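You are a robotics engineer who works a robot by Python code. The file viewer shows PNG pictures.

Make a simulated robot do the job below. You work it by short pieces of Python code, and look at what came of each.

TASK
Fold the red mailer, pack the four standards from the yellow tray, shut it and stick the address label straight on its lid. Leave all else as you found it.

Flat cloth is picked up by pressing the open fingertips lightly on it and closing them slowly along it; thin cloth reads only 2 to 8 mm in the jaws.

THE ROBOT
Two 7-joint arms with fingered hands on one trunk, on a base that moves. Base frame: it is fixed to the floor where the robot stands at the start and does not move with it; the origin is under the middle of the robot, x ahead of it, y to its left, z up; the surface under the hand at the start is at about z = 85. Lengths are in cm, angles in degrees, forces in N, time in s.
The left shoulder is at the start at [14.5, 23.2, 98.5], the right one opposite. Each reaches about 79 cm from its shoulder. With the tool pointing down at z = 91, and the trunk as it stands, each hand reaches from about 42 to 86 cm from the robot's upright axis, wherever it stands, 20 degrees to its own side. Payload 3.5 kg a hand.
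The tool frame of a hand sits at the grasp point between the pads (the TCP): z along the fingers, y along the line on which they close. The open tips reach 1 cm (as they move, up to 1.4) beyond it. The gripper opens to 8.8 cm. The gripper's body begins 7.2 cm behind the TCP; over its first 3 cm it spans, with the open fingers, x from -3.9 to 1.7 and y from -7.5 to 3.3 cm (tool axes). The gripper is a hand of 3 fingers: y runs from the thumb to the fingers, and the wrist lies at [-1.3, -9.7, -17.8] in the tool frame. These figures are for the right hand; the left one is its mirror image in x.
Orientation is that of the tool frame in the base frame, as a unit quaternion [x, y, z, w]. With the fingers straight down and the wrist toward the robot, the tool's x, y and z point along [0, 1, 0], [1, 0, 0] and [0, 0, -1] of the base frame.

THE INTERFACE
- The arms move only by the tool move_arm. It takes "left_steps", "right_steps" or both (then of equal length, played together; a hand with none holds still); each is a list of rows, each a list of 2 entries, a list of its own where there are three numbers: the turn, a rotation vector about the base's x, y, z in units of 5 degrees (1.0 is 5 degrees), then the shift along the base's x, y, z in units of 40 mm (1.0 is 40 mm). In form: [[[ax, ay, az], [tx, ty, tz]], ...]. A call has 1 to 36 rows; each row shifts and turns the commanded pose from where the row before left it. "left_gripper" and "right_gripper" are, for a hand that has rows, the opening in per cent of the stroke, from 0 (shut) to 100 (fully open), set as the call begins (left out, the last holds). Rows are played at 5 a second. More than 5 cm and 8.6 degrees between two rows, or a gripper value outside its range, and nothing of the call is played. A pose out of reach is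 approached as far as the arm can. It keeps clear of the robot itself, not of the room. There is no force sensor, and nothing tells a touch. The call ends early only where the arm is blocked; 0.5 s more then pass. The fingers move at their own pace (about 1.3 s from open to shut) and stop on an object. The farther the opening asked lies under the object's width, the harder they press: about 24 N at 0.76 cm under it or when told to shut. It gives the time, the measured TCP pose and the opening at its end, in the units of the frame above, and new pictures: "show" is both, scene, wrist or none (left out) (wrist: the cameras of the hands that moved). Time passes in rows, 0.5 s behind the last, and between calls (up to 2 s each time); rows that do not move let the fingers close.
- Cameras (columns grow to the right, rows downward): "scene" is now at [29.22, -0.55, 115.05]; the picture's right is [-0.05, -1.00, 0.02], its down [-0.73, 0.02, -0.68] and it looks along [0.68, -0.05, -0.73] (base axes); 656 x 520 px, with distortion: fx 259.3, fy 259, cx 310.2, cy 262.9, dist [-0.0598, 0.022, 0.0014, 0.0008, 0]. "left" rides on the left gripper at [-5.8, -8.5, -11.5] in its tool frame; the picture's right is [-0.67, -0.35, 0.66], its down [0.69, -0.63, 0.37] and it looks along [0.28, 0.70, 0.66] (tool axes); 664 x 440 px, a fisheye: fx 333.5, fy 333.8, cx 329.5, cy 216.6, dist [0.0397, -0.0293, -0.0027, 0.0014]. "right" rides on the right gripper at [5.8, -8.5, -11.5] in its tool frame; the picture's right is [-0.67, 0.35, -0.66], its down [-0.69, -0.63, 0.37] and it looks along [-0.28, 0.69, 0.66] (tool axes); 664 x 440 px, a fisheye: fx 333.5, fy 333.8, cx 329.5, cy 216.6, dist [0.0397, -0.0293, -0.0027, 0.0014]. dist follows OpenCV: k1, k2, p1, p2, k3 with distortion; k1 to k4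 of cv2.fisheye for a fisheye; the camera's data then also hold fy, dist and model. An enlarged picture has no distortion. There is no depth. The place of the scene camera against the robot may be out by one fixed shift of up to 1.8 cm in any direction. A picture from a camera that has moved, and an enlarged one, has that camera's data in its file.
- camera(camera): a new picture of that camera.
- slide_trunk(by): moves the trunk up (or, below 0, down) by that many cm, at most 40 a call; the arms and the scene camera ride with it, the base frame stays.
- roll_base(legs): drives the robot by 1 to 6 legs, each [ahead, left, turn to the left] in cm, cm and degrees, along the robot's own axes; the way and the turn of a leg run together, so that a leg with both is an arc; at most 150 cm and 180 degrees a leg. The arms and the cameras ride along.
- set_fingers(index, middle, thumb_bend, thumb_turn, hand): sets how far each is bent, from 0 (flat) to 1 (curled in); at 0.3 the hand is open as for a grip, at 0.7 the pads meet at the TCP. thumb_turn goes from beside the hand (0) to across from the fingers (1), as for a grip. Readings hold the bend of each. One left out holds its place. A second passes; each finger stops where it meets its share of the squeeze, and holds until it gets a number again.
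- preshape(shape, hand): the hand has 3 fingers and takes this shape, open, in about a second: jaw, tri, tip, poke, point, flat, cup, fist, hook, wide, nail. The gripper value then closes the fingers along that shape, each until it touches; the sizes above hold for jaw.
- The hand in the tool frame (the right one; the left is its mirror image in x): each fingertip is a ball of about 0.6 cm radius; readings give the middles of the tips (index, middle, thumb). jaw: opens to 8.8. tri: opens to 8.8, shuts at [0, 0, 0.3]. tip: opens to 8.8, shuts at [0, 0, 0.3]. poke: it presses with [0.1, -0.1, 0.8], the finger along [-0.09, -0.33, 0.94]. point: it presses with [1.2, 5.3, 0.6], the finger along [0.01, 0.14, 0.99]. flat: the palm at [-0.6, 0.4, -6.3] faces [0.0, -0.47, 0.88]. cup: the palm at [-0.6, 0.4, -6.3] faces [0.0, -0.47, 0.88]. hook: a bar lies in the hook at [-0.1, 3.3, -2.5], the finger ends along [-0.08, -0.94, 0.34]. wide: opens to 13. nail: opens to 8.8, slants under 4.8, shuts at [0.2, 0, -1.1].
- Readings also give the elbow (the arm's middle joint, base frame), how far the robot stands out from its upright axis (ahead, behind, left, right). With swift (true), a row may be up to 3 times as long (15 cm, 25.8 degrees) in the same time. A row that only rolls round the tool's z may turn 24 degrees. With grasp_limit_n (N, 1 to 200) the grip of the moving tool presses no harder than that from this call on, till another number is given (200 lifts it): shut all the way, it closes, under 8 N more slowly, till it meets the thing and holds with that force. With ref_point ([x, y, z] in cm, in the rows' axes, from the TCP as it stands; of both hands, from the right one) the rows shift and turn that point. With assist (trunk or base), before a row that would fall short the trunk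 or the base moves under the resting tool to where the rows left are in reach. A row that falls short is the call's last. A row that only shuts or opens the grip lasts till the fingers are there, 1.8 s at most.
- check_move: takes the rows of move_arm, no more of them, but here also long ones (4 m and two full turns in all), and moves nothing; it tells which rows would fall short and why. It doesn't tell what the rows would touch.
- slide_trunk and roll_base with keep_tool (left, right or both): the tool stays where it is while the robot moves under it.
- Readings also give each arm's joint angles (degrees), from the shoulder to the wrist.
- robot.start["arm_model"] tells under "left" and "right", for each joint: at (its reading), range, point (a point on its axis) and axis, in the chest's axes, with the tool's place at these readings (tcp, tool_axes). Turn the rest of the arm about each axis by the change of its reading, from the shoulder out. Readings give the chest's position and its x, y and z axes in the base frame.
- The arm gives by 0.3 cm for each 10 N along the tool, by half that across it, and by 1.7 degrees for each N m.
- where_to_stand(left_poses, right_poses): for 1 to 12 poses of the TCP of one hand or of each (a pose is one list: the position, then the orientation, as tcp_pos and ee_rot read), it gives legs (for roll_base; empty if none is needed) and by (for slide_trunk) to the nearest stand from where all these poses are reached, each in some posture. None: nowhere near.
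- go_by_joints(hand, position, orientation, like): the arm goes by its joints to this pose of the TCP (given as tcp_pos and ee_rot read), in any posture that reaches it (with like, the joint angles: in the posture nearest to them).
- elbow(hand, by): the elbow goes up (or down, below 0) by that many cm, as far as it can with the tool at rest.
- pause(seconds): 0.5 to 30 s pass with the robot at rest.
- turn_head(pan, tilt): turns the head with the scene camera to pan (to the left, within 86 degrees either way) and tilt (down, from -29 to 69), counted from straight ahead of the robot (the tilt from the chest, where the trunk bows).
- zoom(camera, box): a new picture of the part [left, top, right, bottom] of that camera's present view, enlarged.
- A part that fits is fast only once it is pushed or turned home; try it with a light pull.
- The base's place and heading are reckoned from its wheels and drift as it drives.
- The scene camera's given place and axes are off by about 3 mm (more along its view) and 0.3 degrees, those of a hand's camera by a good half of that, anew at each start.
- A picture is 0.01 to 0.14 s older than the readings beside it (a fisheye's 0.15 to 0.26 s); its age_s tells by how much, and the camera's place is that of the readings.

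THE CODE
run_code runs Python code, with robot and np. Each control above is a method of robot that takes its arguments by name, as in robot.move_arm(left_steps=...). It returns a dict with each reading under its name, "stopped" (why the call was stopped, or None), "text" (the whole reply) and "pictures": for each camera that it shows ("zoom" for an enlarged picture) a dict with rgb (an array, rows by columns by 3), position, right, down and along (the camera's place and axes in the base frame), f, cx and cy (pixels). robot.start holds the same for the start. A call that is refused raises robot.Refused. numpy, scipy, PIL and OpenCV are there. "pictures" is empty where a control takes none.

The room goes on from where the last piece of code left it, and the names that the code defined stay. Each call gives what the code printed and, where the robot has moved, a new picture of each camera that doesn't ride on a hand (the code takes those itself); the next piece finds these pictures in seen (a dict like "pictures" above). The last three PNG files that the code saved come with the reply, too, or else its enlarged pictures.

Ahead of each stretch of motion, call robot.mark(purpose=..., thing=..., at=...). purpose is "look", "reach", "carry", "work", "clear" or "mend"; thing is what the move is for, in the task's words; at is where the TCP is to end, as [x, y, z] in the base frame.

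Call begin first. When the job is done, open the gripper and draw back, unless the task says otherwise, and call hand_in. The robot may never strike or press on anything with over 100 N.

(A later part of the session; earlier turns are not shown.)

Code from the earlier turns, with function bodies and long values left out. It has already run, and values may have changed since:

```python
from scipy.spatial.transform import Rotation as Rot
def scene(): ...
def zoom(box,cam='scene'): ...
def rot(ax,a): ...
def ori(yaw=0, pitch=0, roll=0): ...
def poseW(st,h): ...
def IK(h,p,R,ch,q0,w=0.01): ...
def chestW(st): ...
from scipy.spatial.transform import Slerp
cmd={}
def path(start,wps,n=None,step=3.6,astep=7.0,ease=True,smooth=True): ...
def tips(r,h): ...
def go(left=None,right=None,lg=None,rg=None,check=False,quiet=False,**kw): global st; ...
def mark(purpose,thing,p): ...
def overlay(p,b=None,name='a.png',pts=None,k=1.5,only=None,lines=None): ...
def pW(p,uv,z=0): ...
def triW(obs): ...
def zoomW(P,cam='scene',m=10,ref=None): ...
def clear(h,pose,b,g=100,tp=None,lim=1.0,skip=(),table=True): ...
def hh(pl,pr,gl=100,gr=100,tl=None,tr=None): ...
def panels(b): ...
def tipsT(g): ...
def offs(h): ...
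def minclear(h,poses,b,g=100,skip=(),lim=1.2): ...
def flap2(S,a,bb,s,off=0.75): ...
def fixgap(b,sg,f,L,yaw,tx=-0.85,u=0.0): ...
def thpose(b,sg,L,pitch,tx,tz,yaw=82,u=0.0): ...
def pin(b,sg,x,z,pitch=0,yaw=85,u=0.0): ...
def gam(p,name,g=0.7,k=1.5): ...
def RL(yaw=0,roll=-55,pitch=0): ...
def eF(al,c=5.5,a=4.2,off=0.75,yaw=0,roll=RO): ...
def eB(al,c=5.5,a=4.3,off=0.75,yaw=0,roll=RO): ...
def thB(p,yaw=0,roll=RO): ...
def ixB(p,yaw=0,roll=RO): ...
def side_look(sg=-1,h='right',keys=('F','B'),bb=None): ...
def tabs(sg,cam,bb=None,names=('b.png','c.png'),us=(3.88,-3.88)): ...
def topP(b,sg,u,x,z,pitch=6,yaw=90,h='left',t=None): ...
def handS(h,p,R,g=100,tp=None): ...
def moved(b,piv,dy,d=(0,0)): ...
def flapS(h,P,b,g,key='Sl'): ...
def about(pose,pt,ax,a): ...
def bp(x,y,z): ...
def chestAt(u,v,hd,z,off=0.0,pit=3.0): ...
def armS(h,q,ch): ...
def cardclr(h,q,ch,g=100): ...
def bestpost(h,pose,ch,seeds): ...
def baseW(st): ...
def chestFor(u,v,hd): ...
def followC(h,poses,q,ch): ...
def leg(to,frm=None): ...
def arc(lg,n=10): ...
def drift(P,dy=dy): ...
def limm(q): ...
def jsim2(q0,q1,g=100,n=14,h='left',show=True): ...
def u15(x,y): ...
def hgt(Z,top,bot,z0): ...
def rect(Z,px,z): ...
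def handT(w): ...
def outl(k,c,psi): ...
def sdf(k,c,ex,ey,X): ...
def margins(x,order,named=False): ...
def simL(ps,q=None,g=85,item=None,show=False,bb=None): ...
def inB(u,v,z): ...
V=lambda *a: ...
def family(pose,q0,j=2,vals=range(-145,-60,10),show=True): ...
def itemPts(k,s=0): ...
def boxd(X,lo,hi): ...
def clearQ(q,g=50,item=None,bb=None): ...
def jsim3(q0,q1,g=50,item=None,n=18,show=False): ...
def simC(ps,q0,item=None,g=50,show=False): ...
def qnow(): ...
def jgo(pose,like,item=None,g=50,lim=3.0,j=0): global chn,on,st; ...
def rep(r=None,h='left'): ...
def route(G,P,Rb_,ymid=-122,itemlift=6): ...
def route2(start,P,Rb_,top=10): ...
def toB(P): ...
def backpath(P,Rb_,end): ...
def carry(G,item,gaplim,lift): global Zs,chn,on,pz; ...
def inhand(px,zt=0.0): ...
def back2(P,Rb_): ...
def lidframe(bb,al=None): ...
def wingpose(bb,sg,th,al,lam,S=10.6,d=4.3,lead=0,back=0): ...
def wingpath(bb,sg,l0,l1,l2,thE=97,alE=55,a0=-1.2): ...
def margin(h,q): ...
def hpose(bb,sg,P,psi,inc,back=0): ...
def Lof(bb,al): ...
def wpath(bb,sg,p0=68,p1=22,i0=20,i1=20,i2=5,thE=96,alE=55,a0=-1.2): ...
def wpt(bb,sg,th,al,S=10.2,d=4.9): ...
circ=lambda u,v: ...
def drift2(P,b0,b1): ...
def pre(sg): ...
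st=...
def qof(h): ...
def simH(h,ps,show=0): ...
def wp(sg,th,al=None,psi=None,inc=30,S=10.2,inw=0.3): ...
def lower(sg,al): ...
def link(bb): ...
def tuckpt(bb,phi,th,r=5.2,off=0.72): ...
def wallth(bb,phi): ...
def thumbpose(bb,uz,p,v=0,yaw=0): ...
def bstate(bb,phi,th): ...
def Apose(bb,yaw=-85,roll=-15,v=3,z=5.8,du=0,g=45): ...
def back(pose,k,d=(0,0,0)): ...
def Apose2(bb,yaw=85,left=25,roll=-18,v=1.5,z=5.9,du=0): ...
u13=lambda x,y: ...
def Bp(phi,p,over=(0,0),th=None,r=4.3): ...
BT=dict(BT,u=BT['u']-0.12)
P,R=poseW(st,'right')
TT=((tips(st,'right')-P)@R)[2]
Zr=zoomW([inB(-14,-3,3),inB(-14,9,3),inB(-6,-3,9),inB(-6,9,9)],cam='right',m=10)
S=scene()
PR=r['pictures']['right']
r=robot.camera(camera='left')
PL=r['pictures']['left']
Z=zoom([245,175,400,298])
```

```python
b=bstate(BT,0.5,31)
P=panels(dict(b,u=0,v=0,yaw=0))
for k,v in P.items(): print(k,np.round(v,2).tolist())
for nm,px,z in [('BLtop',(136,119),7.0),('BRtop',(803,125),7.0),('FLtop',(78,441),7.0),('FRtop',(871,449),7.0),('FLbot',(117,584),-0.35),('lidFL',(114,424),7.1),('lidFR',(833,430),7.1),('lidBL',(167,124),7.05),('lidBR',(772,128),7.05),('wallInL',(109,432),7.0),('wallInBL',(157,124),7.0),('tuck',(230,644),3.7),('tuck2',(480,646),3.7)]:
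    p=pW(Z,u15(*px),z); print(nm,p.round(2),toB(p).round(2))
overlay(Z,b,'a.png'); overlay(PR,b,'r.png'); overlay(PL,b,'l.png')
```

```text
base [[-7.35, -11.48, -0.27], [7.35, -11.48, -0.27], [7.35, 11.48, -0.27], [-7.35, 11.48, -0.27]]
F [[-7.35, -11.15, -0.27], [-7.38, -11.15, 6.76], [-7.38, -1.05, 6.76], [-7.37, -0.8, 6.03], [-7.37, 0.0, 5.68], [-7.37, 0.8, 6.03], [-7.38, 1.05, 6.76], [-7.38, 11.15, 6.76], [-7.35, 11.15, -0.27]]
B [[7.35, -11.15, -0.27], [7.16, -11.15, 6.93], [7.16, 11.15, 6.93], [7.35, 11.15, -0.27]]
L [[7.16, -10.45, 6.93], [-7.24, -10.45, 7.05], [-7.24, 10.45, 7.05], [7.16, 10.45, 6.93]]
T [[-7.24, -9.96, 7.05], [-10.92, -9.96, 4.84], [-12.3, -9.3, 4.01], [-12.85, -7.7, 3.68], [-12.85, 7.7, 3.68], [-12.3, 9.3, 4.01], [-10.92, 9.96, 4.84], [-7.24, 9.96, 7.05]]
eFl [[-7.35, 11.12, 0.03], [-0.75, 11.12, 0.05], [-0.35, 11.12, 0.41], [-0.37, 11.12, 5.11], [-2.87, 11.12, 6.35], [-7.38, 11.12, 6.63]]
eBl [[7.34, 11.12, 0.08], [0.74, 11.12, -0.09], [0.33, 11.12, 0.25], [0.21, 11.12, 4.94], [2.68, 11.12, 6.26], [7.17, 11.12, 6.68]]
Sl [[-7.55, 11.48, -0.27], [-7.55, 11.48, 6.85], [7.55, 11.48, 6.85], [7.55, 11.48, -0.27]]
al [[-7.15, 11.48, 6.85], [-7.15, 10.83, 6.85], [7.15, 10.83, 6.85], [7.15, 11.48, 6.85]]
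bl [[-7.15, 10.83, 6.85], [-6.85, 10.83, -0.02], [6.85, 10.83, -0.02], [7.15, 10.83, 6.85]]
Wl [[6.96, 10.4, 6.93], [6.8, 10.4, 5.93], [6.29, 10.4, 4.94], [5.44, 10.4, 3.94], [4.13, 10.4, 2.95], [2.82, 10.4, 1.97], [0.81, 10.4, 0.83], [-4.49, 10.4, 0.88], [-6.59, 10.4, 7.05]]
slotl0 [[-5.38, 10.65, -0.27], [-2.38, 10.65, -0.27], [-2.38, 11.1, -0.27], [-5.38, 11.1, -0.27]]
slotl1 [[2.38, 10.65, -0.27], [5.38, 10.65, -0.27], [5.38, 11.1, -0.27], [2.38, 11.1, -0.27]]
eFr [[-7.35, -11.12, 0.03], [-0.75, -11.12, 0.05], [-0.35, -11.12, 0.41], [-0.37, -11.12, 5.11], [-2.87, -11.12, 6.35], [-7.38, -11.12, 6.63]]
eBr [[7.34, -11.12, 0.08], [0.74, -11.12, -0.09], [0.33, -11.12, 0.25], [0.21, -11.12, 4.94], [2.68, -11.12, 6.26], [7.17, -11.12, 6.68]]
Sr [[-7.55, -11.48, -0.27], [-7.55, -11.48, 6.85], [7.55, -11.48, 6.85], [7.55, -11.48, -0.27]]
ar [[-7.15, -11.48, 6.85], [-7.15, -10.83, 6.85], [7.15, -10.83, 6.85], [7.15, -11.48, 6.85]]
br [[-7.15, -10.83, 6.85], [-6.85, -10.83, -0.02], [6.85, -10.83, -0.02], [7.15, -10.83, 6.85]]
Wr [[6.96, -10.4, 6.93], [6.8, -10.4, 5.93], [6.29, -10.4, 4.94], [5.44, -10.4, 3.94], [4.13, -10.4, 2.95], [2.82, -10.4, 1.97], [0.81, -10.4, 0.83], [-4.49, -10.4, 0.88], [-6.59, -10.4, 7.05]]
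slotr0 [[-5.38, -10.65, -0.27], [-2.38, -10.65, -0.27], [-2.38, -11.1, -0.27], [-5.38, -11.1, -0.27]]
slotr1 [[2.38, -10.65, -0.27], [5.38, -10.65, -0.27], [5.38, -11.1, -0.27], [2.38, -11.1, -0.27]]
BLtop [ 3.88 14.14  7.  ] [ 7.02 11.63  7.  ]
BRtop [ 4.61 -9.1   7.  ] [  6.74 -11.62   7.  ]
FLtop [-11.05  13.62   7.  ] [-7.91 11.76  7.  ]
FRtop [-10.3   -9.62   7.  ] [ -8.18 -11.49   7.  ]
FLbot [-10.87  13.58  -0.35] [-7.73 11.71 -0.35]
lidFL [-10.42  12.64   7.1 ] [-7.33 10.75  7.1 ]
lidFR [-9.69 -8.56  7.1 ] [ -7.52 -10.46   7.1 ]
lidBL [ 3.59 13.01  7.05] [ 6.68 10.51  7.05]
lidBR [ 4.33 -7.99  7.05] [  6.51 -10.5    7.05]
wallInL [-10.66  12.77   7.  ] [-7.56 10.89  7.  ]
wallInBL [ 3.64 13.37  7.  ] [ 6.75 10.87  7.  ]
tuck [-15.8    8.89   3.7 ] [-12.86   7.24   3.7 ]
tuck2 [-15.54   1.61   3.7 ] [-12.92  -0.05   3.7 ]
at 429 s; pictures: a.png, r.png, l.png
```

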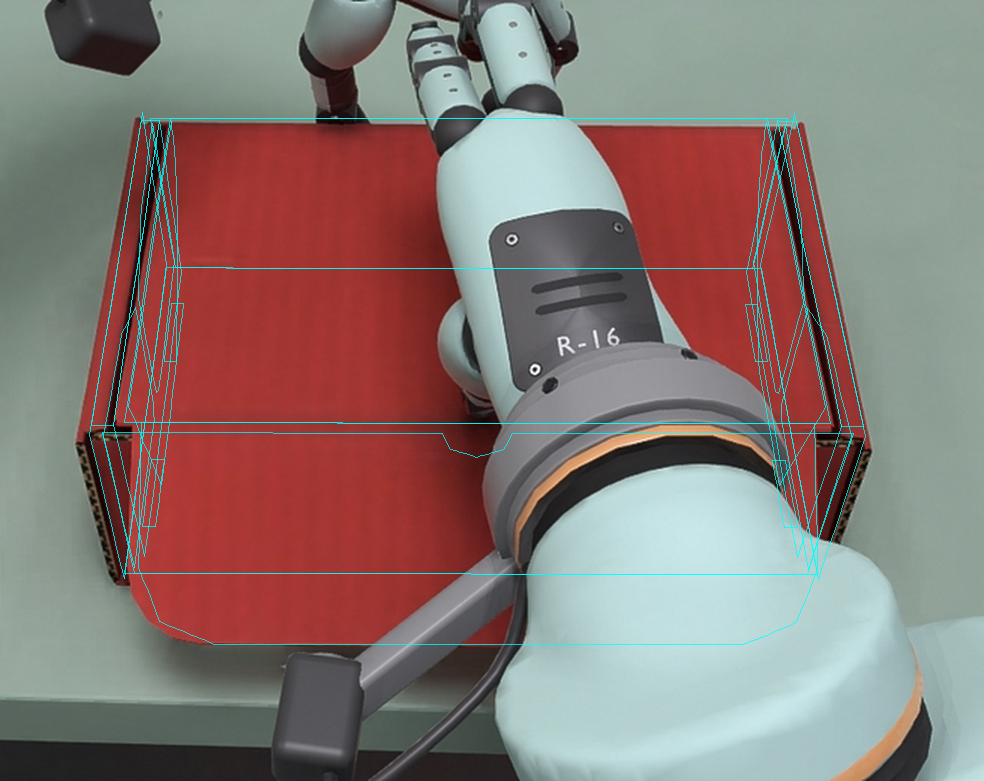

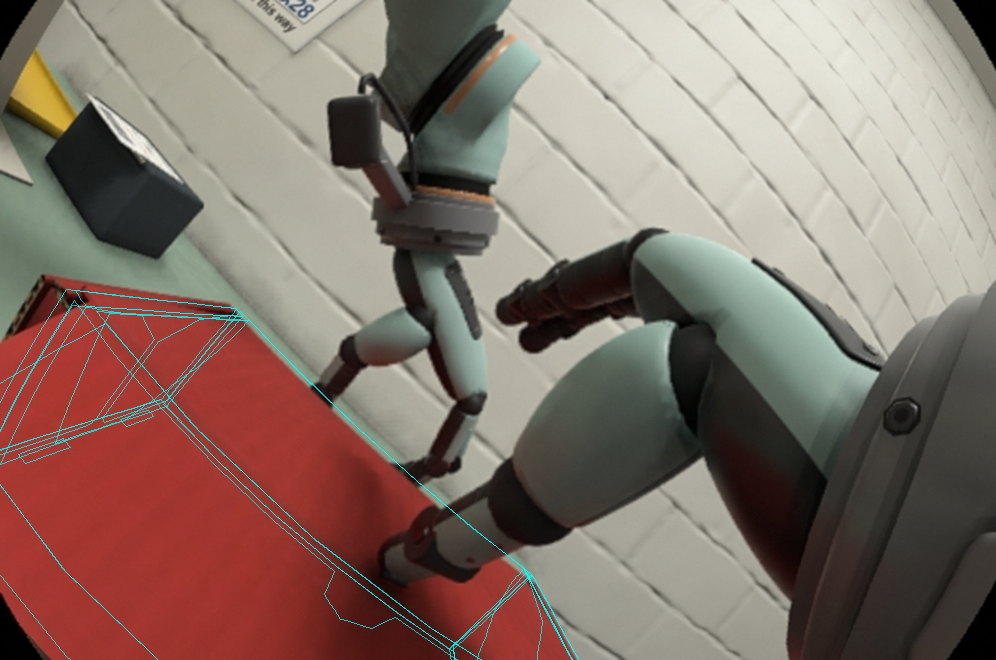

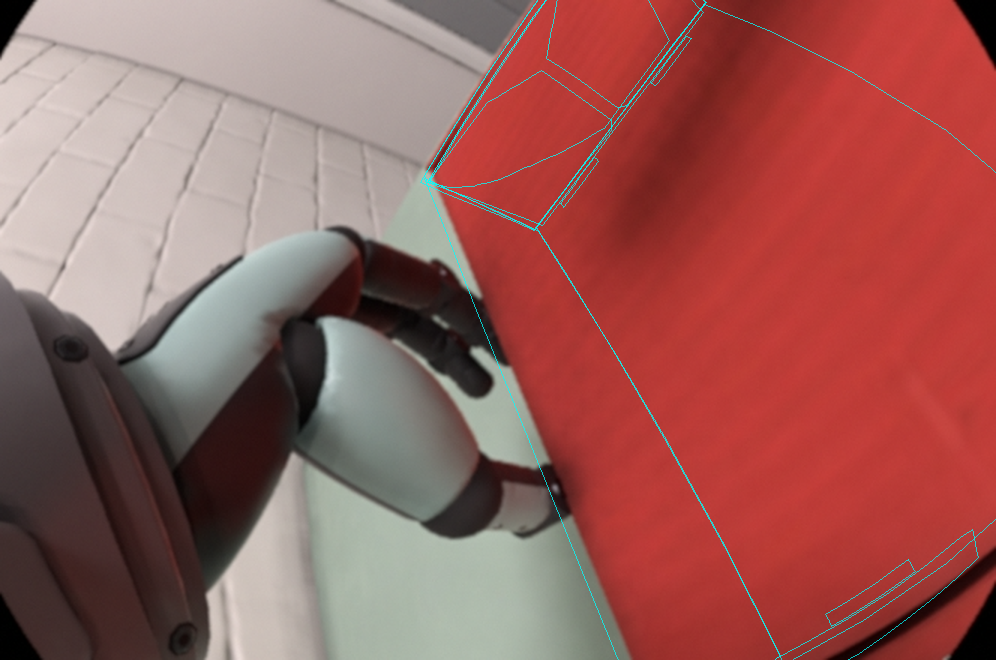

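```python
Zr=zoom([0,160,180,280],'right'); gam(Zr,'r.png',0.6,1.5)
Zr2=zoom([0,200,330,440],'right'); gam(Zr2,'r2.png',0.6,1.5)
```

```text
at 429 s; pictures: r.png, r2.png
```

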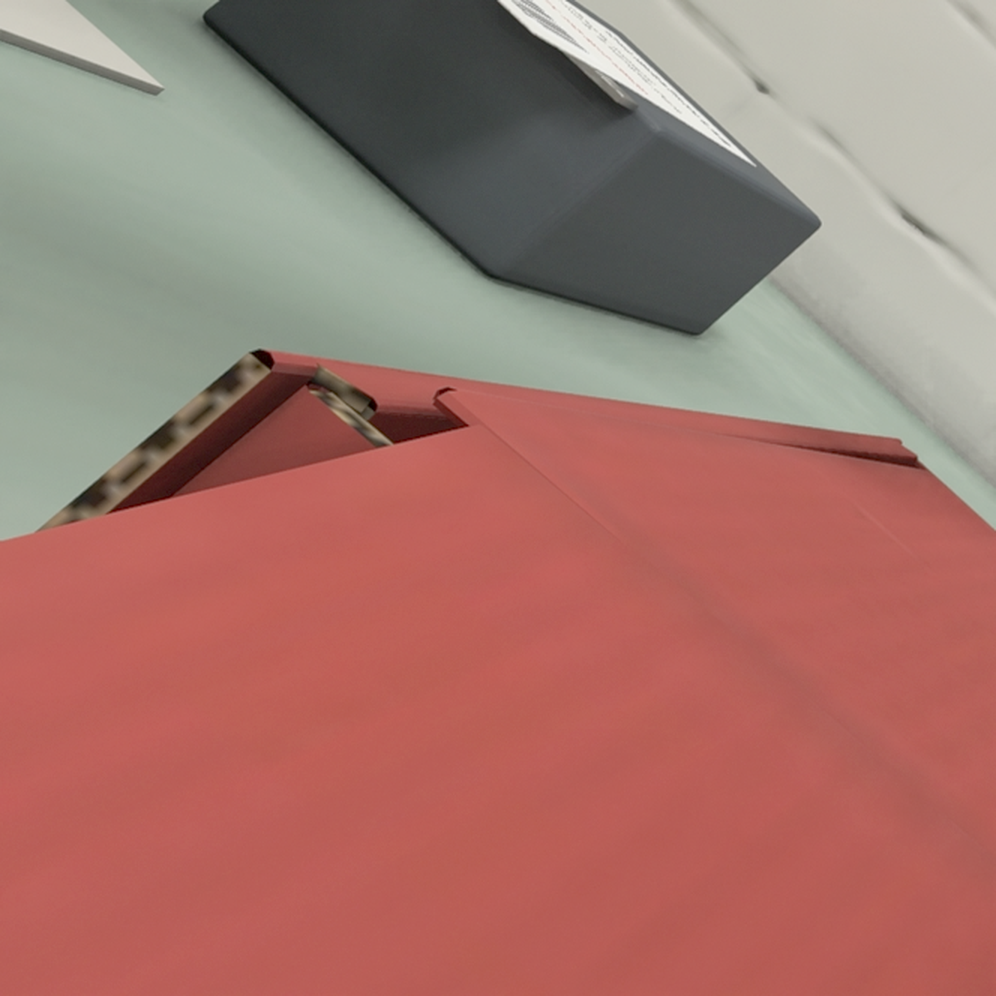

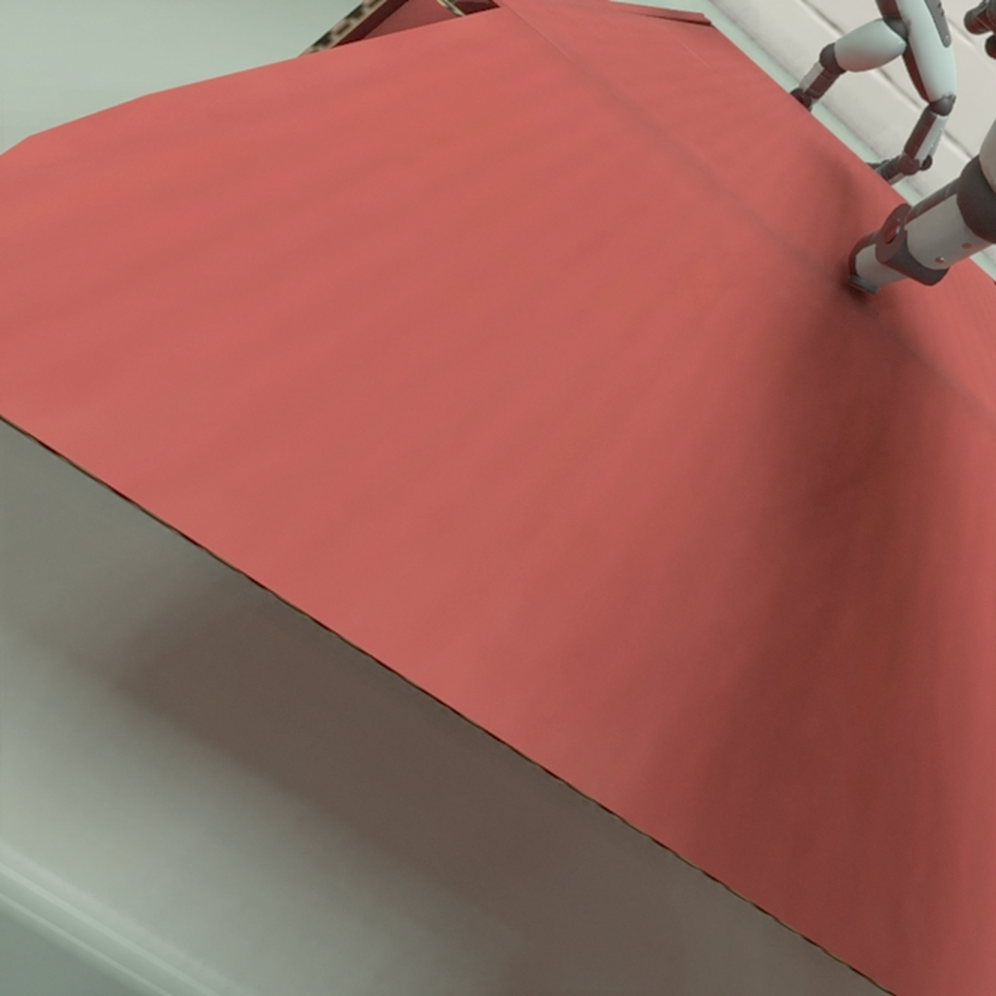

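```python
for nm,a,c in [('FLtop',(78,441),(250,352)),('lidFL',(114,424),(443,393)),('tuckroot',(133,427),(468,427)),('BLtop',(136,119),(900,439)),('Fwalltop',(93,436),(310,388))]:
    X,e=triW([(Z,u15(*a)),(Zr,u15(*c))]); print(nm,X.round(2),toB(X).round(2),np.round(e,2))
# tuck edge: line fit for z
for z in (3.0,3.5,4.0,4.5):
    print(z,[toB(pW(Z,u15(*p),z)).round(2)[:2].tolist() for p in [(230,644),(480,646)]],[toB(pW(Zr2,u15(*p),z)).round(2)[:2].tolist() for p in [(0,416),(450,708),(890,993)]])
```

```text
FLtop [-11.18  13.79   6.84] [-8.04 11.93  6.84] [0.26 0.26]
lidFL [-10.9   12.61   7.5 ] [-7.81 10.74  7.5 ] [0.13 0.13]
tuckroot [-11.03  12.07   7.5 ] [-7.96 10.2   7.5 ] [0.18 0.18]
BLtop [ 4.1  14.3   6.78] [ 7.25 11.77  6.78] [0.1 0.1]
Fwalltop [-10.88  13.41   6.77] [-7.75 11.54  6.77] [0.24 0.24]
3.0 [[-12.39, 7.34], [-12.45, -0.08]] [[-12.75, 7.96], [-12.85, 1.92], [-12.96, -5.64]]
3.5 [[-12.73, 7.27], [-12.78, -0.06]] [[-13.09, 7.75], [-13.18, 2.03], [-13.29, -5.15]]
4.0 [[-13.07, 7.2], [-13.12, -0.03]] [[-13.44, 7.55], [-13.52, 2.13], [-13.62, -4.67]]
4.5 [[-13.41, 7.13], [-13.46, -0.01]] [[-13.78, 7.34], [-13.86, 2.23], [-13.96, -4.18]]
at 429 s; pictures: none, as the robot has not moved
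```

```python
c=V(BT['u'],BT['v'],0)+rot('z',BT['yaw'])@V(-0.42,0.08,0)
BT=dict(BT,u=c[0],v=c[1],yaw=1.8); b=bstate(BT,2,35)
print(BT['u'],BT['v'],link(BT))
TL=tipsT(100)*[-1,1,1]
def Ahold(bb,yaw,roll,zt=7.55,vt=11.42,zf=5.4,uf=8.05,TL=TL):
    # thumb ball on the left wall top; finger tips behind the back wall
    best=None
    for pit in np.arange(-35,15,0.25):
        R=ori(yaw,pit,roll); T=TL@R.T; d=T[:2,2].mean()-T[2,2]
        if best is None or abs(d-(zf-zt))<best[0]: best=(abs(d-(zf-zt)),pit,R,T)
    _,pit,R,T=best
    p=V(uf-T[:2,0].min(),vt-T[2,1],zt-T[2,2])
    Rz=rot('z',bb['yaw'])
    return (V(bb['u'],bb['v'],0)+Rz@p,Rz@R),pit,(p+T).round(2)
for yaw in (0,-10,-20,-30):
  for roll in (-15,-25,-35):
    A,pit,T=Ahold(BT,yaw,roll)
    o={}
    for phi in (2,15,25,38):
        for k,v in clear('left',A,bstate(BT,phi,77),100,lim=0.6).items(): o[k]=min(o.get(k,9),v)
    q,e=IK('left',A[0]-offs('left'),A[1],chestW(st),qof('left'))
    print(yaw,roll,'pit',pit,T.tolist(),'\n     ',{k:v for k,v in o.items() if k.split('/')[1] in('L','Wl','B','T')},q.round(),round(e,2),round(cardclr('left',q,chestW(st),100),1))
```

```text
-3.053089804053607 2.281603715033108 (array([7.16, 6.93]), array([-7.48,  6.76]))
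0 -15 pit -11.75 [[8.05, 10.39, 5.63], [8.08, 11.74, 5.21], [-1.66, 11.42, 7.55]] 
      {'idx/B': 0.38, 'idxtip/B': 0.18, 'midtip/B': 0.39, 'thtip/L': 0.33, 'thtip/Wl': 0.33, 'th/L': 0.52, 'th/Wl': 0.43} [ 129.   40. -145.   81.   -6.   23.  170.] 3.3 9.8
0 -25 pit -12.5 [[8.05, 10.02, 5.72], [8.08, 11.28, 5.07], [-1.63, 11.42, 7.55]] 
      {'idx/B': 0.39, 'idxtip/B': 0.19, 'mid/B': 0.45, 'midtip/B': 0.21, 'thtip/L': 0.33, 'thtip/Wl': 0.33, 'th/Wl': 0.53} [ 130.   41. -145.   84.    1.   20.  170.] 0.66 9.8
0 -35 pit -13.75 [[8.05, 9.6, 5.82], [8.08, 10.73, 4.96], [-1.58, 11.42, 7.55]] 
      {'idx/B': 0.4, 'idxtip/B': 0.19, 'mid/B': 0.4, 'midtip/B': 0.19, 'thtip/L': 0.33, 'thtip/Wl': 0.33} [ 127.   43. -145.   83.   22.   24.  149.] 0.0 7.5
-10 -15 pit -11.75 [[8.05, 8.72, 5.63], [8.31, 10.05, 5.21], [-1.33, 11.42, 7.55]] 
      {'idx/B': 0.4, 'idxtip/B': 0.18, 'midtip/B': 0.44, 'thtip/L': 0.33, 'thtip/Wl': 0.33, 'th/L': 0.32, 'th/Wl': 0.33} [ 130.   36. -145.   78.  -13.   28.  170.] 0.96 11.6
-10 -25 pit -12.5 [[8.05, 8.36, 5.72], [8.3, 9.59, 5.07], [-1.24, 11.42, 7.55]] 
      {'idx/B': 0.42, 'idxtip/B': 0.19, 'midtip/B': 0.42, 'thtip/L': 0.33, 'thtip/Wl': 0.33, 'th/L': 0.55, 'th/Wl': 0.45} [ 128.   39. -145.   78.    3.   29.  157.] 0.0 9.5
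-10 -35 pit -13.75 [[8.05, 7.95, 5.82], [8.27, 9.06, 4.96], [-1.12, 11.42, 7.55]] 
      {'idx/B': 0.44, 'idxtip/B': 0.19, 'midtip/B': 0.39, 'thtip/L': 0.34, 'thtip/Wl': 0.33, 'th/Wl': 0.53} [ 124.   40. -144.   74.   17.   37.  142.] 0.0 6.4
-20 -15 pit -11.75 [[8.05, 7.13, 5.63], [8.54, 8.39, 5.21], [-0.72, 11.42, 7.55]] 
      {'idx/B': 0.4, 'idxtip/B': 0.18, 'thtip/L': 0.34, 'thtip/Wl': 0.33, 'th/L': -0.18, 'th/Wl': -0.13} [ 129.   34. -145.   74.  -10.   33.  158.] 0.0 12.1
-20 -25 pit -12.5 [[8.05, 6.79, 5.72], [8.51, 7.97, 5.07], [-0.57, 11.42, 7.55]] 
      {'idx/B': 0.44, 'idxtip/B': 0.19, 'thtip/L': 0.34, 'thtip/Wl': 0.33, 'th/L': 0.36, 'th/Wl': 0.37} [ 126.   36. -145.   70.    4.   40.  143.] 0.0 8.8
-20 -35 pit -13.75 [[8.05, 6.42, 5.82], [8.46, 7.47, 4.96], [-0.38, 11.42, 7.55]] 
      {'idx/B': 0.47, 'idxtip/B': 0.19, 'midtip/B': 0.58, 'thtip/L': 0.34, 'thtip/Wl': 0.33, 'th/L': 0.51, 'th/Wl': 0.44} [ 119.   38. -140.   64.    6.   50.  137.] 0.0 5.8
-30 -15 pit -11.75 [[8.05, 5.67, 5.63], [8.75, 6.83, 5.21], [0.16, 11.42, 7.55]] 
      {'idx/B': 0.41, 'idxtip/B': 0.18, 'th/L': -0.35, 'thtip/L': 0.35, 'thtip/Wl': 0.33, 'th/Wl': -0.32} [ 127.   32. -145.   67.   -5.   42.  142.] 0.0 11.7
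-30 -25 pit -12.5 [[8.05, 5.36, 5.72], [8.71, 6.44, 5.07], [0.37, 11.42, 7.55]] 
      {'idx/B': 0.45, 'idxtip/B': 0.19, 'thtip/L': 0.35, 'thtip/Wl': 0.33, 'th/L': 0.03, 'th/Wl': 0.08} [ 121.   33. -142.   60.   -2.   53.  134.] 0.0 8.6
-30 -35 pit -13.75 [[8.05, 5.03, 5.82], [8.64, 5.99, 4.96], [0.62, 11.42, 7.55]] 
      {'idx/B': 0.49, 'idxtip/B': 0.19, 'thtip/L': 0.36, 'thtip/Wl': 0.33, 'th/L': 0.33, 'th/Wl': 0.35} [ 114.   34. -135.   50.   -4.   65.  131.] 0.0 6.0
at 429 s; pictures: none, as the robot has not moved
```

```python
AH,pit,T=Ahold(BT,-22,-31,zf=5.7); print(pit,T.tolist())
H_,E_=link(BT)
def fromedge(e,bb=None):
    H,_=link(bb or BT); d=V(*e)-H; D=np.linalg.norm(d); f=np.arccos((D*D-14.4**2-6.55**2)/(2*14.4*6.55))
    phi=np.arctan2(d[1],-d[0])+np.arctan2(6.55*np.sin(f),14.4+6.55*np.cos(f)); return np.degrees(phi),np.degrees(f-phi)
def lidd(P,phi,bb=None):
    H,_=link(bb or BT); q=toB(P); f=np.radians(phi); d=q[...,[0,2]]-H
    return d@V(np.sin(f),np.cos(f)), d@V(-np.cos(f),np.sin(f))
TR=np.array(st['right_fingertips']); print(TR)
def pitch_touch(uz,phi,v,yaw,gap=0.8):
    for p in np.arange(60,-10,-0.25):
        P=thumbpose(BT,uz,p,v,yaw); d,r=lidd(P[0]+TR[:2]@P[1].T,phi)
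        if d.min()<gap: return p,r
for vB,yB in ((4,0),(4,10),(2.5,10),(5,5)):
    print('---',vB,yB)
    seq=[]
    for e in [(-12.7,3.7),(-11,5.2),(-9.4,7.2),(-7.8,8.3),(-6.2,8.8)]:
        phi,th=fromedge(e); seq.append((thumbpose(BT,V(*e)+V(-0.13,-1.07),50,vB,yB),phi,th))
    for th,p in ((32,50),(50,38),(65,28)):
        seq.append((thumbpose(BT,tuckpt(BT,34,th,r=5),p,vB,yB),34,th))
    uz=tuckpt(BT,34,76,r=5); p,r=pitch_touch(uz,34,vB,yB); Pf=thumbpose(BT,uz,p,vB,yB); seq.append((Pf,34,76)); print('pitch',p,r)
    hp=inB(H_[0],0,H_[1]); ax=rot('z',BT['yaw'])@V(0,1,0)
    Rr=Rot.from_rotvec(ax*np.radians(-12)).as_matrix(); seq.append(((hp+Rr@(Pf[0]-hp),Rr@Pf[1]),22,88))
    q=qof('right'); o=offs('right')
    for P,phi,th in seq:
        q,e=IK('right',P[0]-o,P[1],chestW(st),q,w=0.05)
        print(round(phi,1),round(th,1),toB(P[0]+P[1]@TT).round(2),hh(AH,P),clear('right',P,bstate(BT,phi,th),100,tp=TR,lim=0.5),q.round(),round(e,2))
```

```text
-11.0 [[8.05, 6.42, 6.1], [8.52, 7.51, 5.32], [-0.43, 11.42, 7.55]]
[[ 0.5   5.01  0.19]
 [-0.91  5.01  0.46]
 [-0.25 -4.49  0.17]]
--- 4 0
pitch 4.75 [5.95 5.78]
1.5 33.4 [-12.83   4.     2.63] (np.float64(8.2), 'thtip', 'idxtip') {'th/T': -0.05, 'thtip/T': 0.39} [  53.   16.  -68.  117.   -1. -122.  114.] 0.0
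13.4 50.6 [-11.13   4.     4.13] (np.float64(7.7), 'thtip', 'idxtip') {'th/T': -0.05, 'thtip/T': 0.39} [  55.   16.  -65.  116.    1. -120.  112.] 0.0
24.0 58.6 [-9.53  4.    6.13] (np.float64(8.0), 'th', 'idxtip') {'th/T': -0.05, 'thtip/T': 0.39} [  58.   16.  -62.  115.    4. -119.  110.] 0.0
30.9 66.6 [-7.93  4.    7.23] (np.float64(7.5), 'cam', 'idx') {'thtip/F': 0.03, 'th/T': -0.05, 'thtip/T': 0.39} [  60.   17.  -60.  113.    6. -117.  109.] 0.0
34.9 76.3 [-6.33  4.    7.73] (np.float64(7.0), 'cam', 'idx') {'th/T': -0.05, 'thtip/T': 0.39} [  62.   18.  -60.  111.    7. -115.  109.] 0.0
34 32 [-9.4   4.   12.94] (np.float64(6.2), 'cam', 'idx') {'thtip/T': 0.03} [  63.   13.  -54.  119.   12. -125.  103.] 0.0
34 50 [-8.54  4.   11.61] (np.float64(6.0), 'cam', 'idx') {'thtip/T': 0.03} [  62.   10.  -46.  115.   22. -126.   99.] 0.0
34 65 [-7.54  4.   10.75] (np.float64(6.1), 'cam', 'idx') {'th/T': 0.4, 'thtip/T': 0.03} [  62.    7.  -39.  109.   31. -128.   96.] 0.0
34 76 [-6.68  4.   10.3 ] (np.float64(5.7), 'cam', 'palm') {'idxtip/L': 0.31, 'midtip/L': 0.1, 'th/L': -0.46, 'th/T': -0.46, 'thtip/T': 0.03} [  66.   -3.  -22.   94.   49. -140.   92.] 0.0
22 88 [-7.08  4.    7.35] (np.float64(5.8), 'th', 'idx') {'thtip/F': -0.03, 'idxtip/L': 0.31, 'midtip/L': 0.1, 'th/L': -0.46, 'th/T': -0.46, 'thtip/T': 0.03} [  61.    5.  -35.  102.   38. -127.   94.] 0.0
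--- 4 10
pitch 5.0 [6.2  5.83]
1.5 33.4 [-12.83   4.     2.63] (np.float64(7.7), 'thtip', 'idxtip') {'th/T': -0.05, 'thtip/T': 0.39} [  57.   23.  -71.  121.    1. -111.  113.] 0.0
13.4 50.6 [-11.13   4.     4.13] (np.float64(7.1), 'thtip', 'idxtip') {'th/T': -0.05, 'thtip/T': 0.39} [  59.   24.  -69.  120.    3. -110.  112.] 0.0
24.0 58.6 [-9.53  4.    6.13] (np.float64(7.3), 'th', 'idxtip') {'th/T': -0.05, 'thtip/T': 0.39} [  62.   25.  -66.  120.    7. -108.  110.] 0.0
30.9 66.6 [-7.93  4.    7.23] (np.float64(7.1), 'th', 'idxtip') {'thtip/F': 0.03, 'th/T': -0.05, 'thtip/T': 0.39} [  64.   25.  -64.  118.    8. -106.  109.] 0.0
34.9 76.3 [-6.33  4.    7.73] (np.float64(6.5), 'cam', 'idx') {'th/T': -0.05, 'thtip/T': 0.39} [  66.   26.  -64.  115.    9. -103.  109.] 0.0
34 32 [-9.4   4.   12.94] (np.float64(5.3), 'cam', 'idxtip') {'thtip/T': 0.03} [  66.   23.  -57.  123.   17. -114.  104.] 0.0
34 50 [-8.54  4.   11.61] (np.float64(5.2), 'cam', 'idx') {'thtip/T': 0.03} [  66.   20.  -50.  119.   30. -116.  100.] 0.0
34 65 [-7.54  4.   10.75] (np.float64(5.3), 'cam', 'idx') {'th/T': 0.4, 'thtip/T': 0.03} [  68.   19.  -46.  112.   41. -117.   97.] 0.0
34 76 [-6.68  4.   10.3 ] (np.float64(4.2), 'th', 'idx') {'idxtip/L': 0.19, 'midtip/L': 0.12, 'th/L': -0.39, 'th/T': -0.39, 'thtip/T': 0.03} [  73.   13.  -36.   96.   66. -127.   95.] 0.0
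22 88 [-7.08  4.    7.35] (np.float64(4.2), 'th', 'idx') {'thtip/F': -0.03, 'idxtip/L': 0.19, 'midtip/L': 0.12, 'th/L': -0.39, 'th/T': -0.39, 'thtip/T': 0.03} [  69.   17.  -46.  104.   50. -118.   96.] 0.0
--- 2.5 10
pitch 5.0 [6.2  5.83]
1.5 33.4 [-12.83   2.5    2.63] (np.float64(8.7), 'thtip', 'idxtip') {'th/T': -0.05, 'thtip/T': 0.39} [  56.   26.  -71.  124.    1. -111.  113.] 0.0
13.4 50.6 [-11.13   2.5    4.13] (np.float64(8.2), 'thtip', 'idxtip') {'th/T': -0.05, 'thtip/T': 0.39} [  58.   27.  -68.  123.    3. -109.  112.] 0.0
24.0 58.6 [-9.53  2.5   6.13] (np.float64(8.4), 'th', 'idxtip') {'th/T': -0.05, 'thtip/T': 0.39} [  61.   28.  -66.  122.    7. -108.  110.] 0.0
30.9 66.6 [-7.93  2.5   7.23] (np.float64(8.2), 'th', 'idxtip') {'thtip/F': 0.03, 'th/T': -0.05, 'thtip/T': 0.39} [  63.   28.  -64.  120.    9. -106.  109.] 0.0
34.9 76.3 [-6.33  2.5   7.73] (np.float64(7.8), 'th', 'idxtip') {'th/T': -0.05, 'thtip/T': 0.39} [  65.   29.  -63.  118.    9. -103.  109.] 0.0
34 32 [-9.4   2.5  12.94] (np.float64(6.7), 'cam', 'idxtip') {'thtip/T': 0.03} [  66.   26.  -56.  126.   18. -114.  104.] 0.0
34 50 [-8.54  2.5  11.61] (np.float64(6.6), 'cam', 'idx') {'thtip/T': 0.03} [  66.   24.  -50.  121.   32. -116.  101.] 0.0
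34 65 [-7.54  2.5  10.75] (np.float64(6.7), 'cam', 'idx') {'th/T': 0.4, 'thtip/T': 0.03} [  67.   22.  -46.  115.   43. -117.   98.] 0.0
34 76 [-6.68  2.5  10.3 ] (np.float64(5.7), 'th', 'idx') {'idxtip/L': 0.19, 'midtip/L': 0.12, 'th/L': -0.39, 'th/T': -0.39, 'thtip/T': 0.03} [  73.   17.  -38.   98.   69. -126.   96.] 0.0
22 88 [-7.08  2.5   7.35] (np.float64(5.6), 'th', 'idx') {'thtip/F': -0.03, 'idxtip/L': 0.19, 'midtip/L': 0.12, 'th/L': -0.39, 'th/T': -0.39, 'thtip/T': 0.03} [  69.   21.  -46.  107.   52. -118.   97.] 0.0
--- 5 5
pitch 4.75 [6.03 5.76]
1.5 33.4 [-12.83   5.     2.63] (np.float64(7.3), 'thtip', 'idxtip') {'th/T': -0.05, 'thtip/T': 0.39} [  55.   18.  -69.  117.    0. -117.  113.] 0.0
13.4 50.6 [-11.13   5.     4.13] (np.float64(6.7), 'thtip', 'idxtip') {'th/T': -0.05, 'thtip/T': 0.39} [  58.   18.  -67.  116.    3. -116.  112.] 0.0
24.0 58.6 [-9.53  5.    6.13] (np.float64(6.9), 'th', 'idxtip') {'th/T': -0.05, 'thtip/T': 0.39} [  60.   19.  -64.  116.    5. -114.  110.] 0.0
30.9 66.6 [-7.93  5.    7.23] (np.float64(6.5), 'cam', 'idx') {'thtip/F': 0.03, 'th/T': -0.05, 'thtip/T': 0.39} [  63.   19.  -63.  114.    7. -112.  109.] 0.0
34.9 76.3 [-6.33  5.    7.73] (np.float64(5.9), 'cam', 'idx') {'th/T': -0.05, 'thtip/T': 0.39} [  65.   20.  -62.  112.    8. -110.  109.] 0.0
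34 32 [-9.4   5.   12.94] (np.float64(4.8), 'cam', 'idx') {'thtip/T': 0.03} [  65.   16.  -55.  119.   14. -120.  103.] 0.0
34 50 [-8.54  5.   11.61] (np.float64(4.6), 'cam', 'idx') {'thtip/T': 0.03} [  64.   13.  -48.  115.   26. -121.   99.] 0.0
34 65 [-7.54  5.   10.75] (np.float64(4.8), 'cam', 'idx') {'th/T': 0.4, 'thtip/T': 0.03} [  65.   11.  -42.  109.   35. -123.   96.] 0.0
34 76 [-6.68  5.   10.3 ] (np.float64(4.0), 'th', 'idxtip') {'idxtip/L': 0.26, 'midtip/L': 0.11, 'th/L': -0.44, 'th/T': -0.44, 'thtip/T': 0.03} [  69.    3.  -28.   93.   56. -135.   94.] 0.0
22 88 [-7.08  5.    7.35] (np.float64(4.0), 'th', 'idx') {'thtip/F': -0.03, 'idxtip/L': 0.26, 'midtip/L': 0.11, 'th/L': -0.44, 'th/T': -0.44, 'thtip/T': 0.03} [  65.    9.  -40.  102.   43. -124.   95.] 0.0
at 429 s; pictures: none, as the robot has not moved
```

```python
vB,yB=4.0,10
b=bstate(BT,2,35)
A0=cmd['left']; Rb=rot('z',BT['yaw'])
AHup=(AH[0]+Rb@V(0.5,0.3,1.6),AH[1]); AHpre=(AH[0]+Rb@V(0.25,0.0,0.45),AH[1])
Rm=Slerp([0,1],Rot.from_matrix([A0[1],AH[1]]))
w1=(A0[0]+Rb@V(0.6,1.0,2.6),Rm(0.12).as_matrix())
w2=((A0[0]+AHup[0])/2+Rb@V(0.6,0.6,2.2),Rm(0.55).as_matrix())
LA=path(A0,[w1,w2,AHup,AHpre],n=14)
RB=path(cmd['right'],[thumbpose(BT,(-10.5,8.0),50,1.2,yB),thumbpose(BT,(-14.0,5.2),50,3.2,yB),thumbpose(BT,(-14.3,3.2),50,vB,yB),thumbpose(BT,(-13.5,2.25),50,vB,yB)],n=14)
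for g in (45,70,100): print(g,minclear('left',LA[:(4 if g==45 else 7 if g==70 else 14)],b,g,lim=0.7))
print(minclear('right',RB,b,92,lim=0.9))
print([hh(a,c)[0] for a,c in zip(LA,RB)])
simH('left',LA,3); simH('right',RB,4)
go(LA,RB,check=True)
```

```text
45 {}
70 {'th/B': (0.61, 0), 'th/L': (0.61, 0)}
100 {'th/B': (0.46, 0), 'thtip/B': (0.54, 0), 'th/L': (0.46, 0), 'thtip/L': (0.58, 0), 'idxtip/B': (0.46, 13), 'idxtip/L': (0.53, 13), 'thtip/Sl': (0.46, 13), 'thtip/al': (0.46, 13), 'thtip/bl': (0.6, 13), 'thtip/Wl': (0.62, 13)}
{'thtip/L': (0.31, 0), 'thtip/T': (0.31, 0)}
[np.float64(6.0), np.float64(6.5), np.float64(6.9), np.float64(7.4), np.float64(7.9), np.float64(8.5), np.float64(9.3), np.float64(10.1), np.float64(11.1), np.float64(11.3), np.float64(10.6), np.float64(9.9), np.float64(8.9), np.float64(8.2)]
left 14 err 0.0 margin 8 dq 5.0 card 6.8 end [ 121.   39. -139.   67.    3.   45.  140.]
    0 [5.9 4.4 6.9] [ 115.   26. -125.   47.  -17.   50.   87.] [-24.  24.  33.]
    3 [5.8 6.4 9. ] [ 117.   28. -128.   46.  -14.   54.  100.] [-24.  25.  34.]
    6 [4.2 8.3 9.3] [ 119.   32. -132.   53.   -9.   52.  115.] [-25.  27.  36.]
    9 [ 2.8 10.5  9.2] [ 121.   36. -136.   59.   -4.   50.  127.] [-25.  29.  37.]
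    12 [ 1.2 11.9  8.5] [ 122.   39. -139.   66.    2.   47.  140.] [-26.  31.  38.]
right 14 err 0.0 margin 16 dq 2.0 card 27.3 end [  57.   23.  -72.  122.    1. -113.  115.]
    0 [-7.7  2.7 12.1] [  64.   35.  -63.  124.   10. -103.  109.] [-26. -31.  11.]
    4 [-11.1   4.   11.5] [  61.   29.  -63.  127.   10. -111.  109.] [-27. -29.   9.]
    8 [-14.2   5.5   9.4] [  58.   24.  -68.  127.    6. -116.  111.] [-29. -27.   6.]
    12 [-14.5   6.7   6.1] [  56.   23.  -72.  123.    1. -114.  114.] [-29. -27.   5.]
14 rows: every row is in reach
left fingertips at the last pose, as now bent (base frame): [[56.2, 3.4, 92.3], [57.1, 4.5, 91.5], [53.0, 7.6, 93.0]]
right fingertips at the last pose, as now bent (base frame): [[43.0, 6.9, 94.9], [42.8, 5.5, 94.8], [36.7, 7.6, 87.4]]
at 429 s; pictures: scene
```

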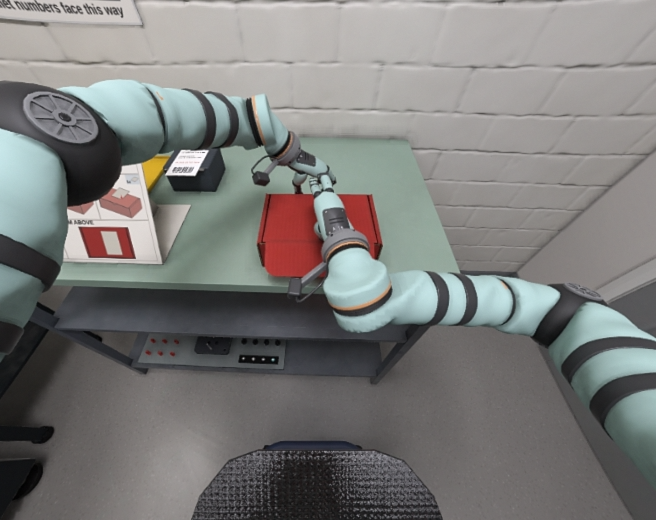

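```python
mark('mend','tuck flap of the red mailer',RB[-1][0])
r=go(LA,RB,lg=100)
print(toB(tips(r,'left')).round(2).tolist(),toB(tips(r,'right')).round(2).tolist()); print(r['left_fingertips'],r['right_fingertips'])
Z=zoom([245,150,400,298]); overlay(Z,b,'a.png',only=['L','T','al','ar'],pts=np.vstack([tips(r,'left'),tips(r,'right')]))
PR=robot.camera(camera='right')['pictures']['right']; PL=robot.camera(camera='left')['pictures']['left']
overlay(PR,b,'r.png',only=['L','T','al','F'],pts=np.vstack([tips(r,'left'),tips(r,'right')])); overlay(PL,b,'l.png',only=['L','T','al'],pts=np.vstack([tips(r,'left'),tips(r,'right')]))
```

```text
left tcp [ 0.89 11.65  6.92] err [-0.    0.07 -0.36] aerr [-0.2  0.  -0. ] gap 8.58 bend [0.31, 0.3, 0.3, 0.97] elbow [-26.  32.  36.] q [ 118.   42. -132.   66.   -8.   44.  146.]
    tips [[4.99, 9.04, 6.28], [5.5, 10.19, 5.32], [-3.72, 13.79, 7.66]]
right tcp [-13.67   6.71   5.62] err [ 0.35  0.05 -0.18] aerr [ 0.3 -0.3  0.2] gap 8.28 bend [0.3, 0.3, 0.34, 0.97] elbow [-29. -27.   6.] q [  57.   24.  -73.  121.   -0. -112.  115.]
    tips [[-10.5, 7.88, 9.36], [-10.01, 6.54, 9.18], [-16.74, 6.09, 1.69]]
t 432.9 chest [-58.17   0.93  25.27]
[[8.25, 6.5, 6.28], [8.8, 7.64, 5.32], [-0.31, 11.52, 7.66]] [[-7.27, 5.83, 9.36], [-6.82, 4.47, 9.18], [-13.56, 4.24, 1.69]]
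[[-0.55, 4.87, 0.16], [1.02, 4.98, 0.31], [-0.03, -5.14, 0.13]] [[0.5, 5.01, 0.19], [-0.91, 5.01, 0.46], [0.02, -5.02, 0.1]]
at 433 s; pictures: scene, a.png, r.png, l.png
```

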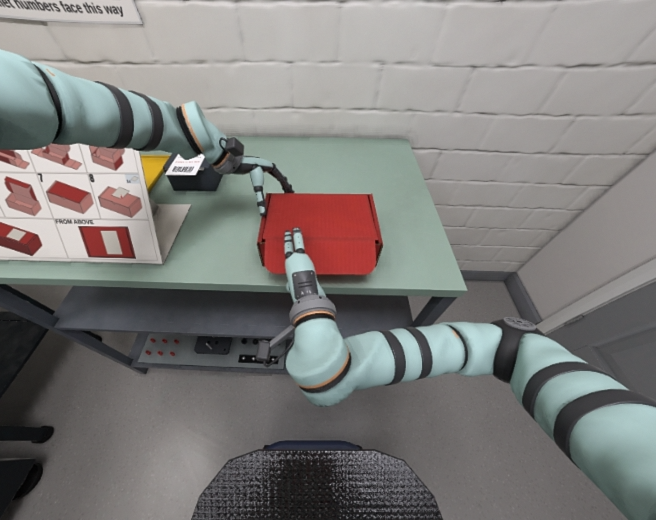

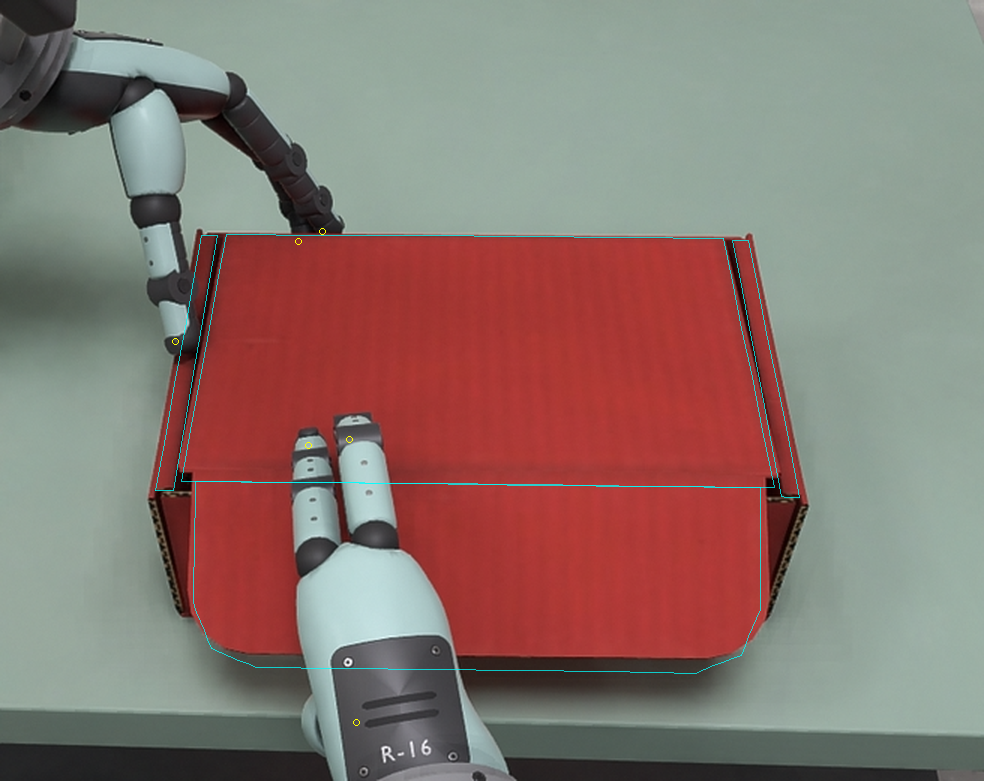

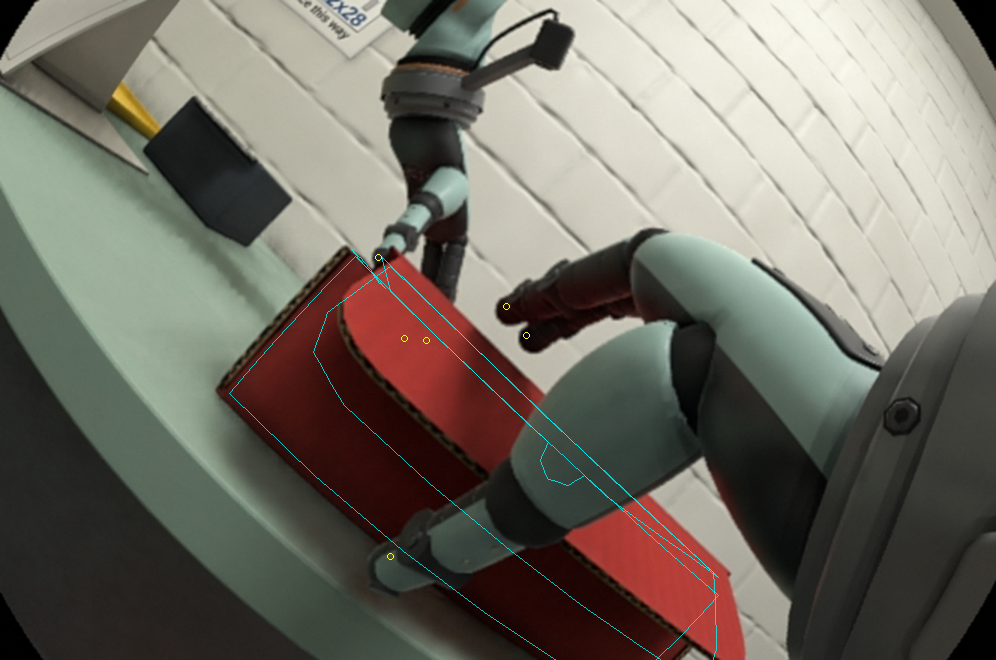

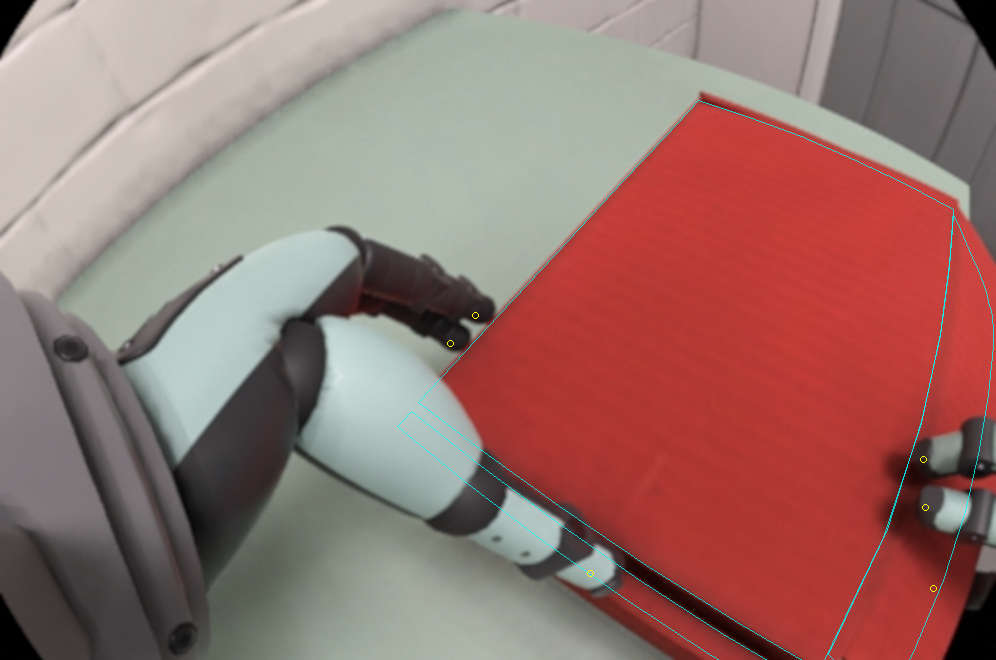

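```python
TT=np.array(st['right_fingertips'][2]); TR=np.array(st['right_fingertips']); TLm=np.array(st['left_fingertips'])
Zr=zoom([130,130,400,400],'right'); gam(Zr,'r.png',0.55,1.5)
Zl=zoom([330,300,470,440],'left'); gam(Zl,'l.png',0.7,1.5)
Z=zoom([258,185,320,285]); gam(Z,'z.png',0.7,1.5)
```

```text
at 433 s; pictures: r.png, l.png, z.png
```

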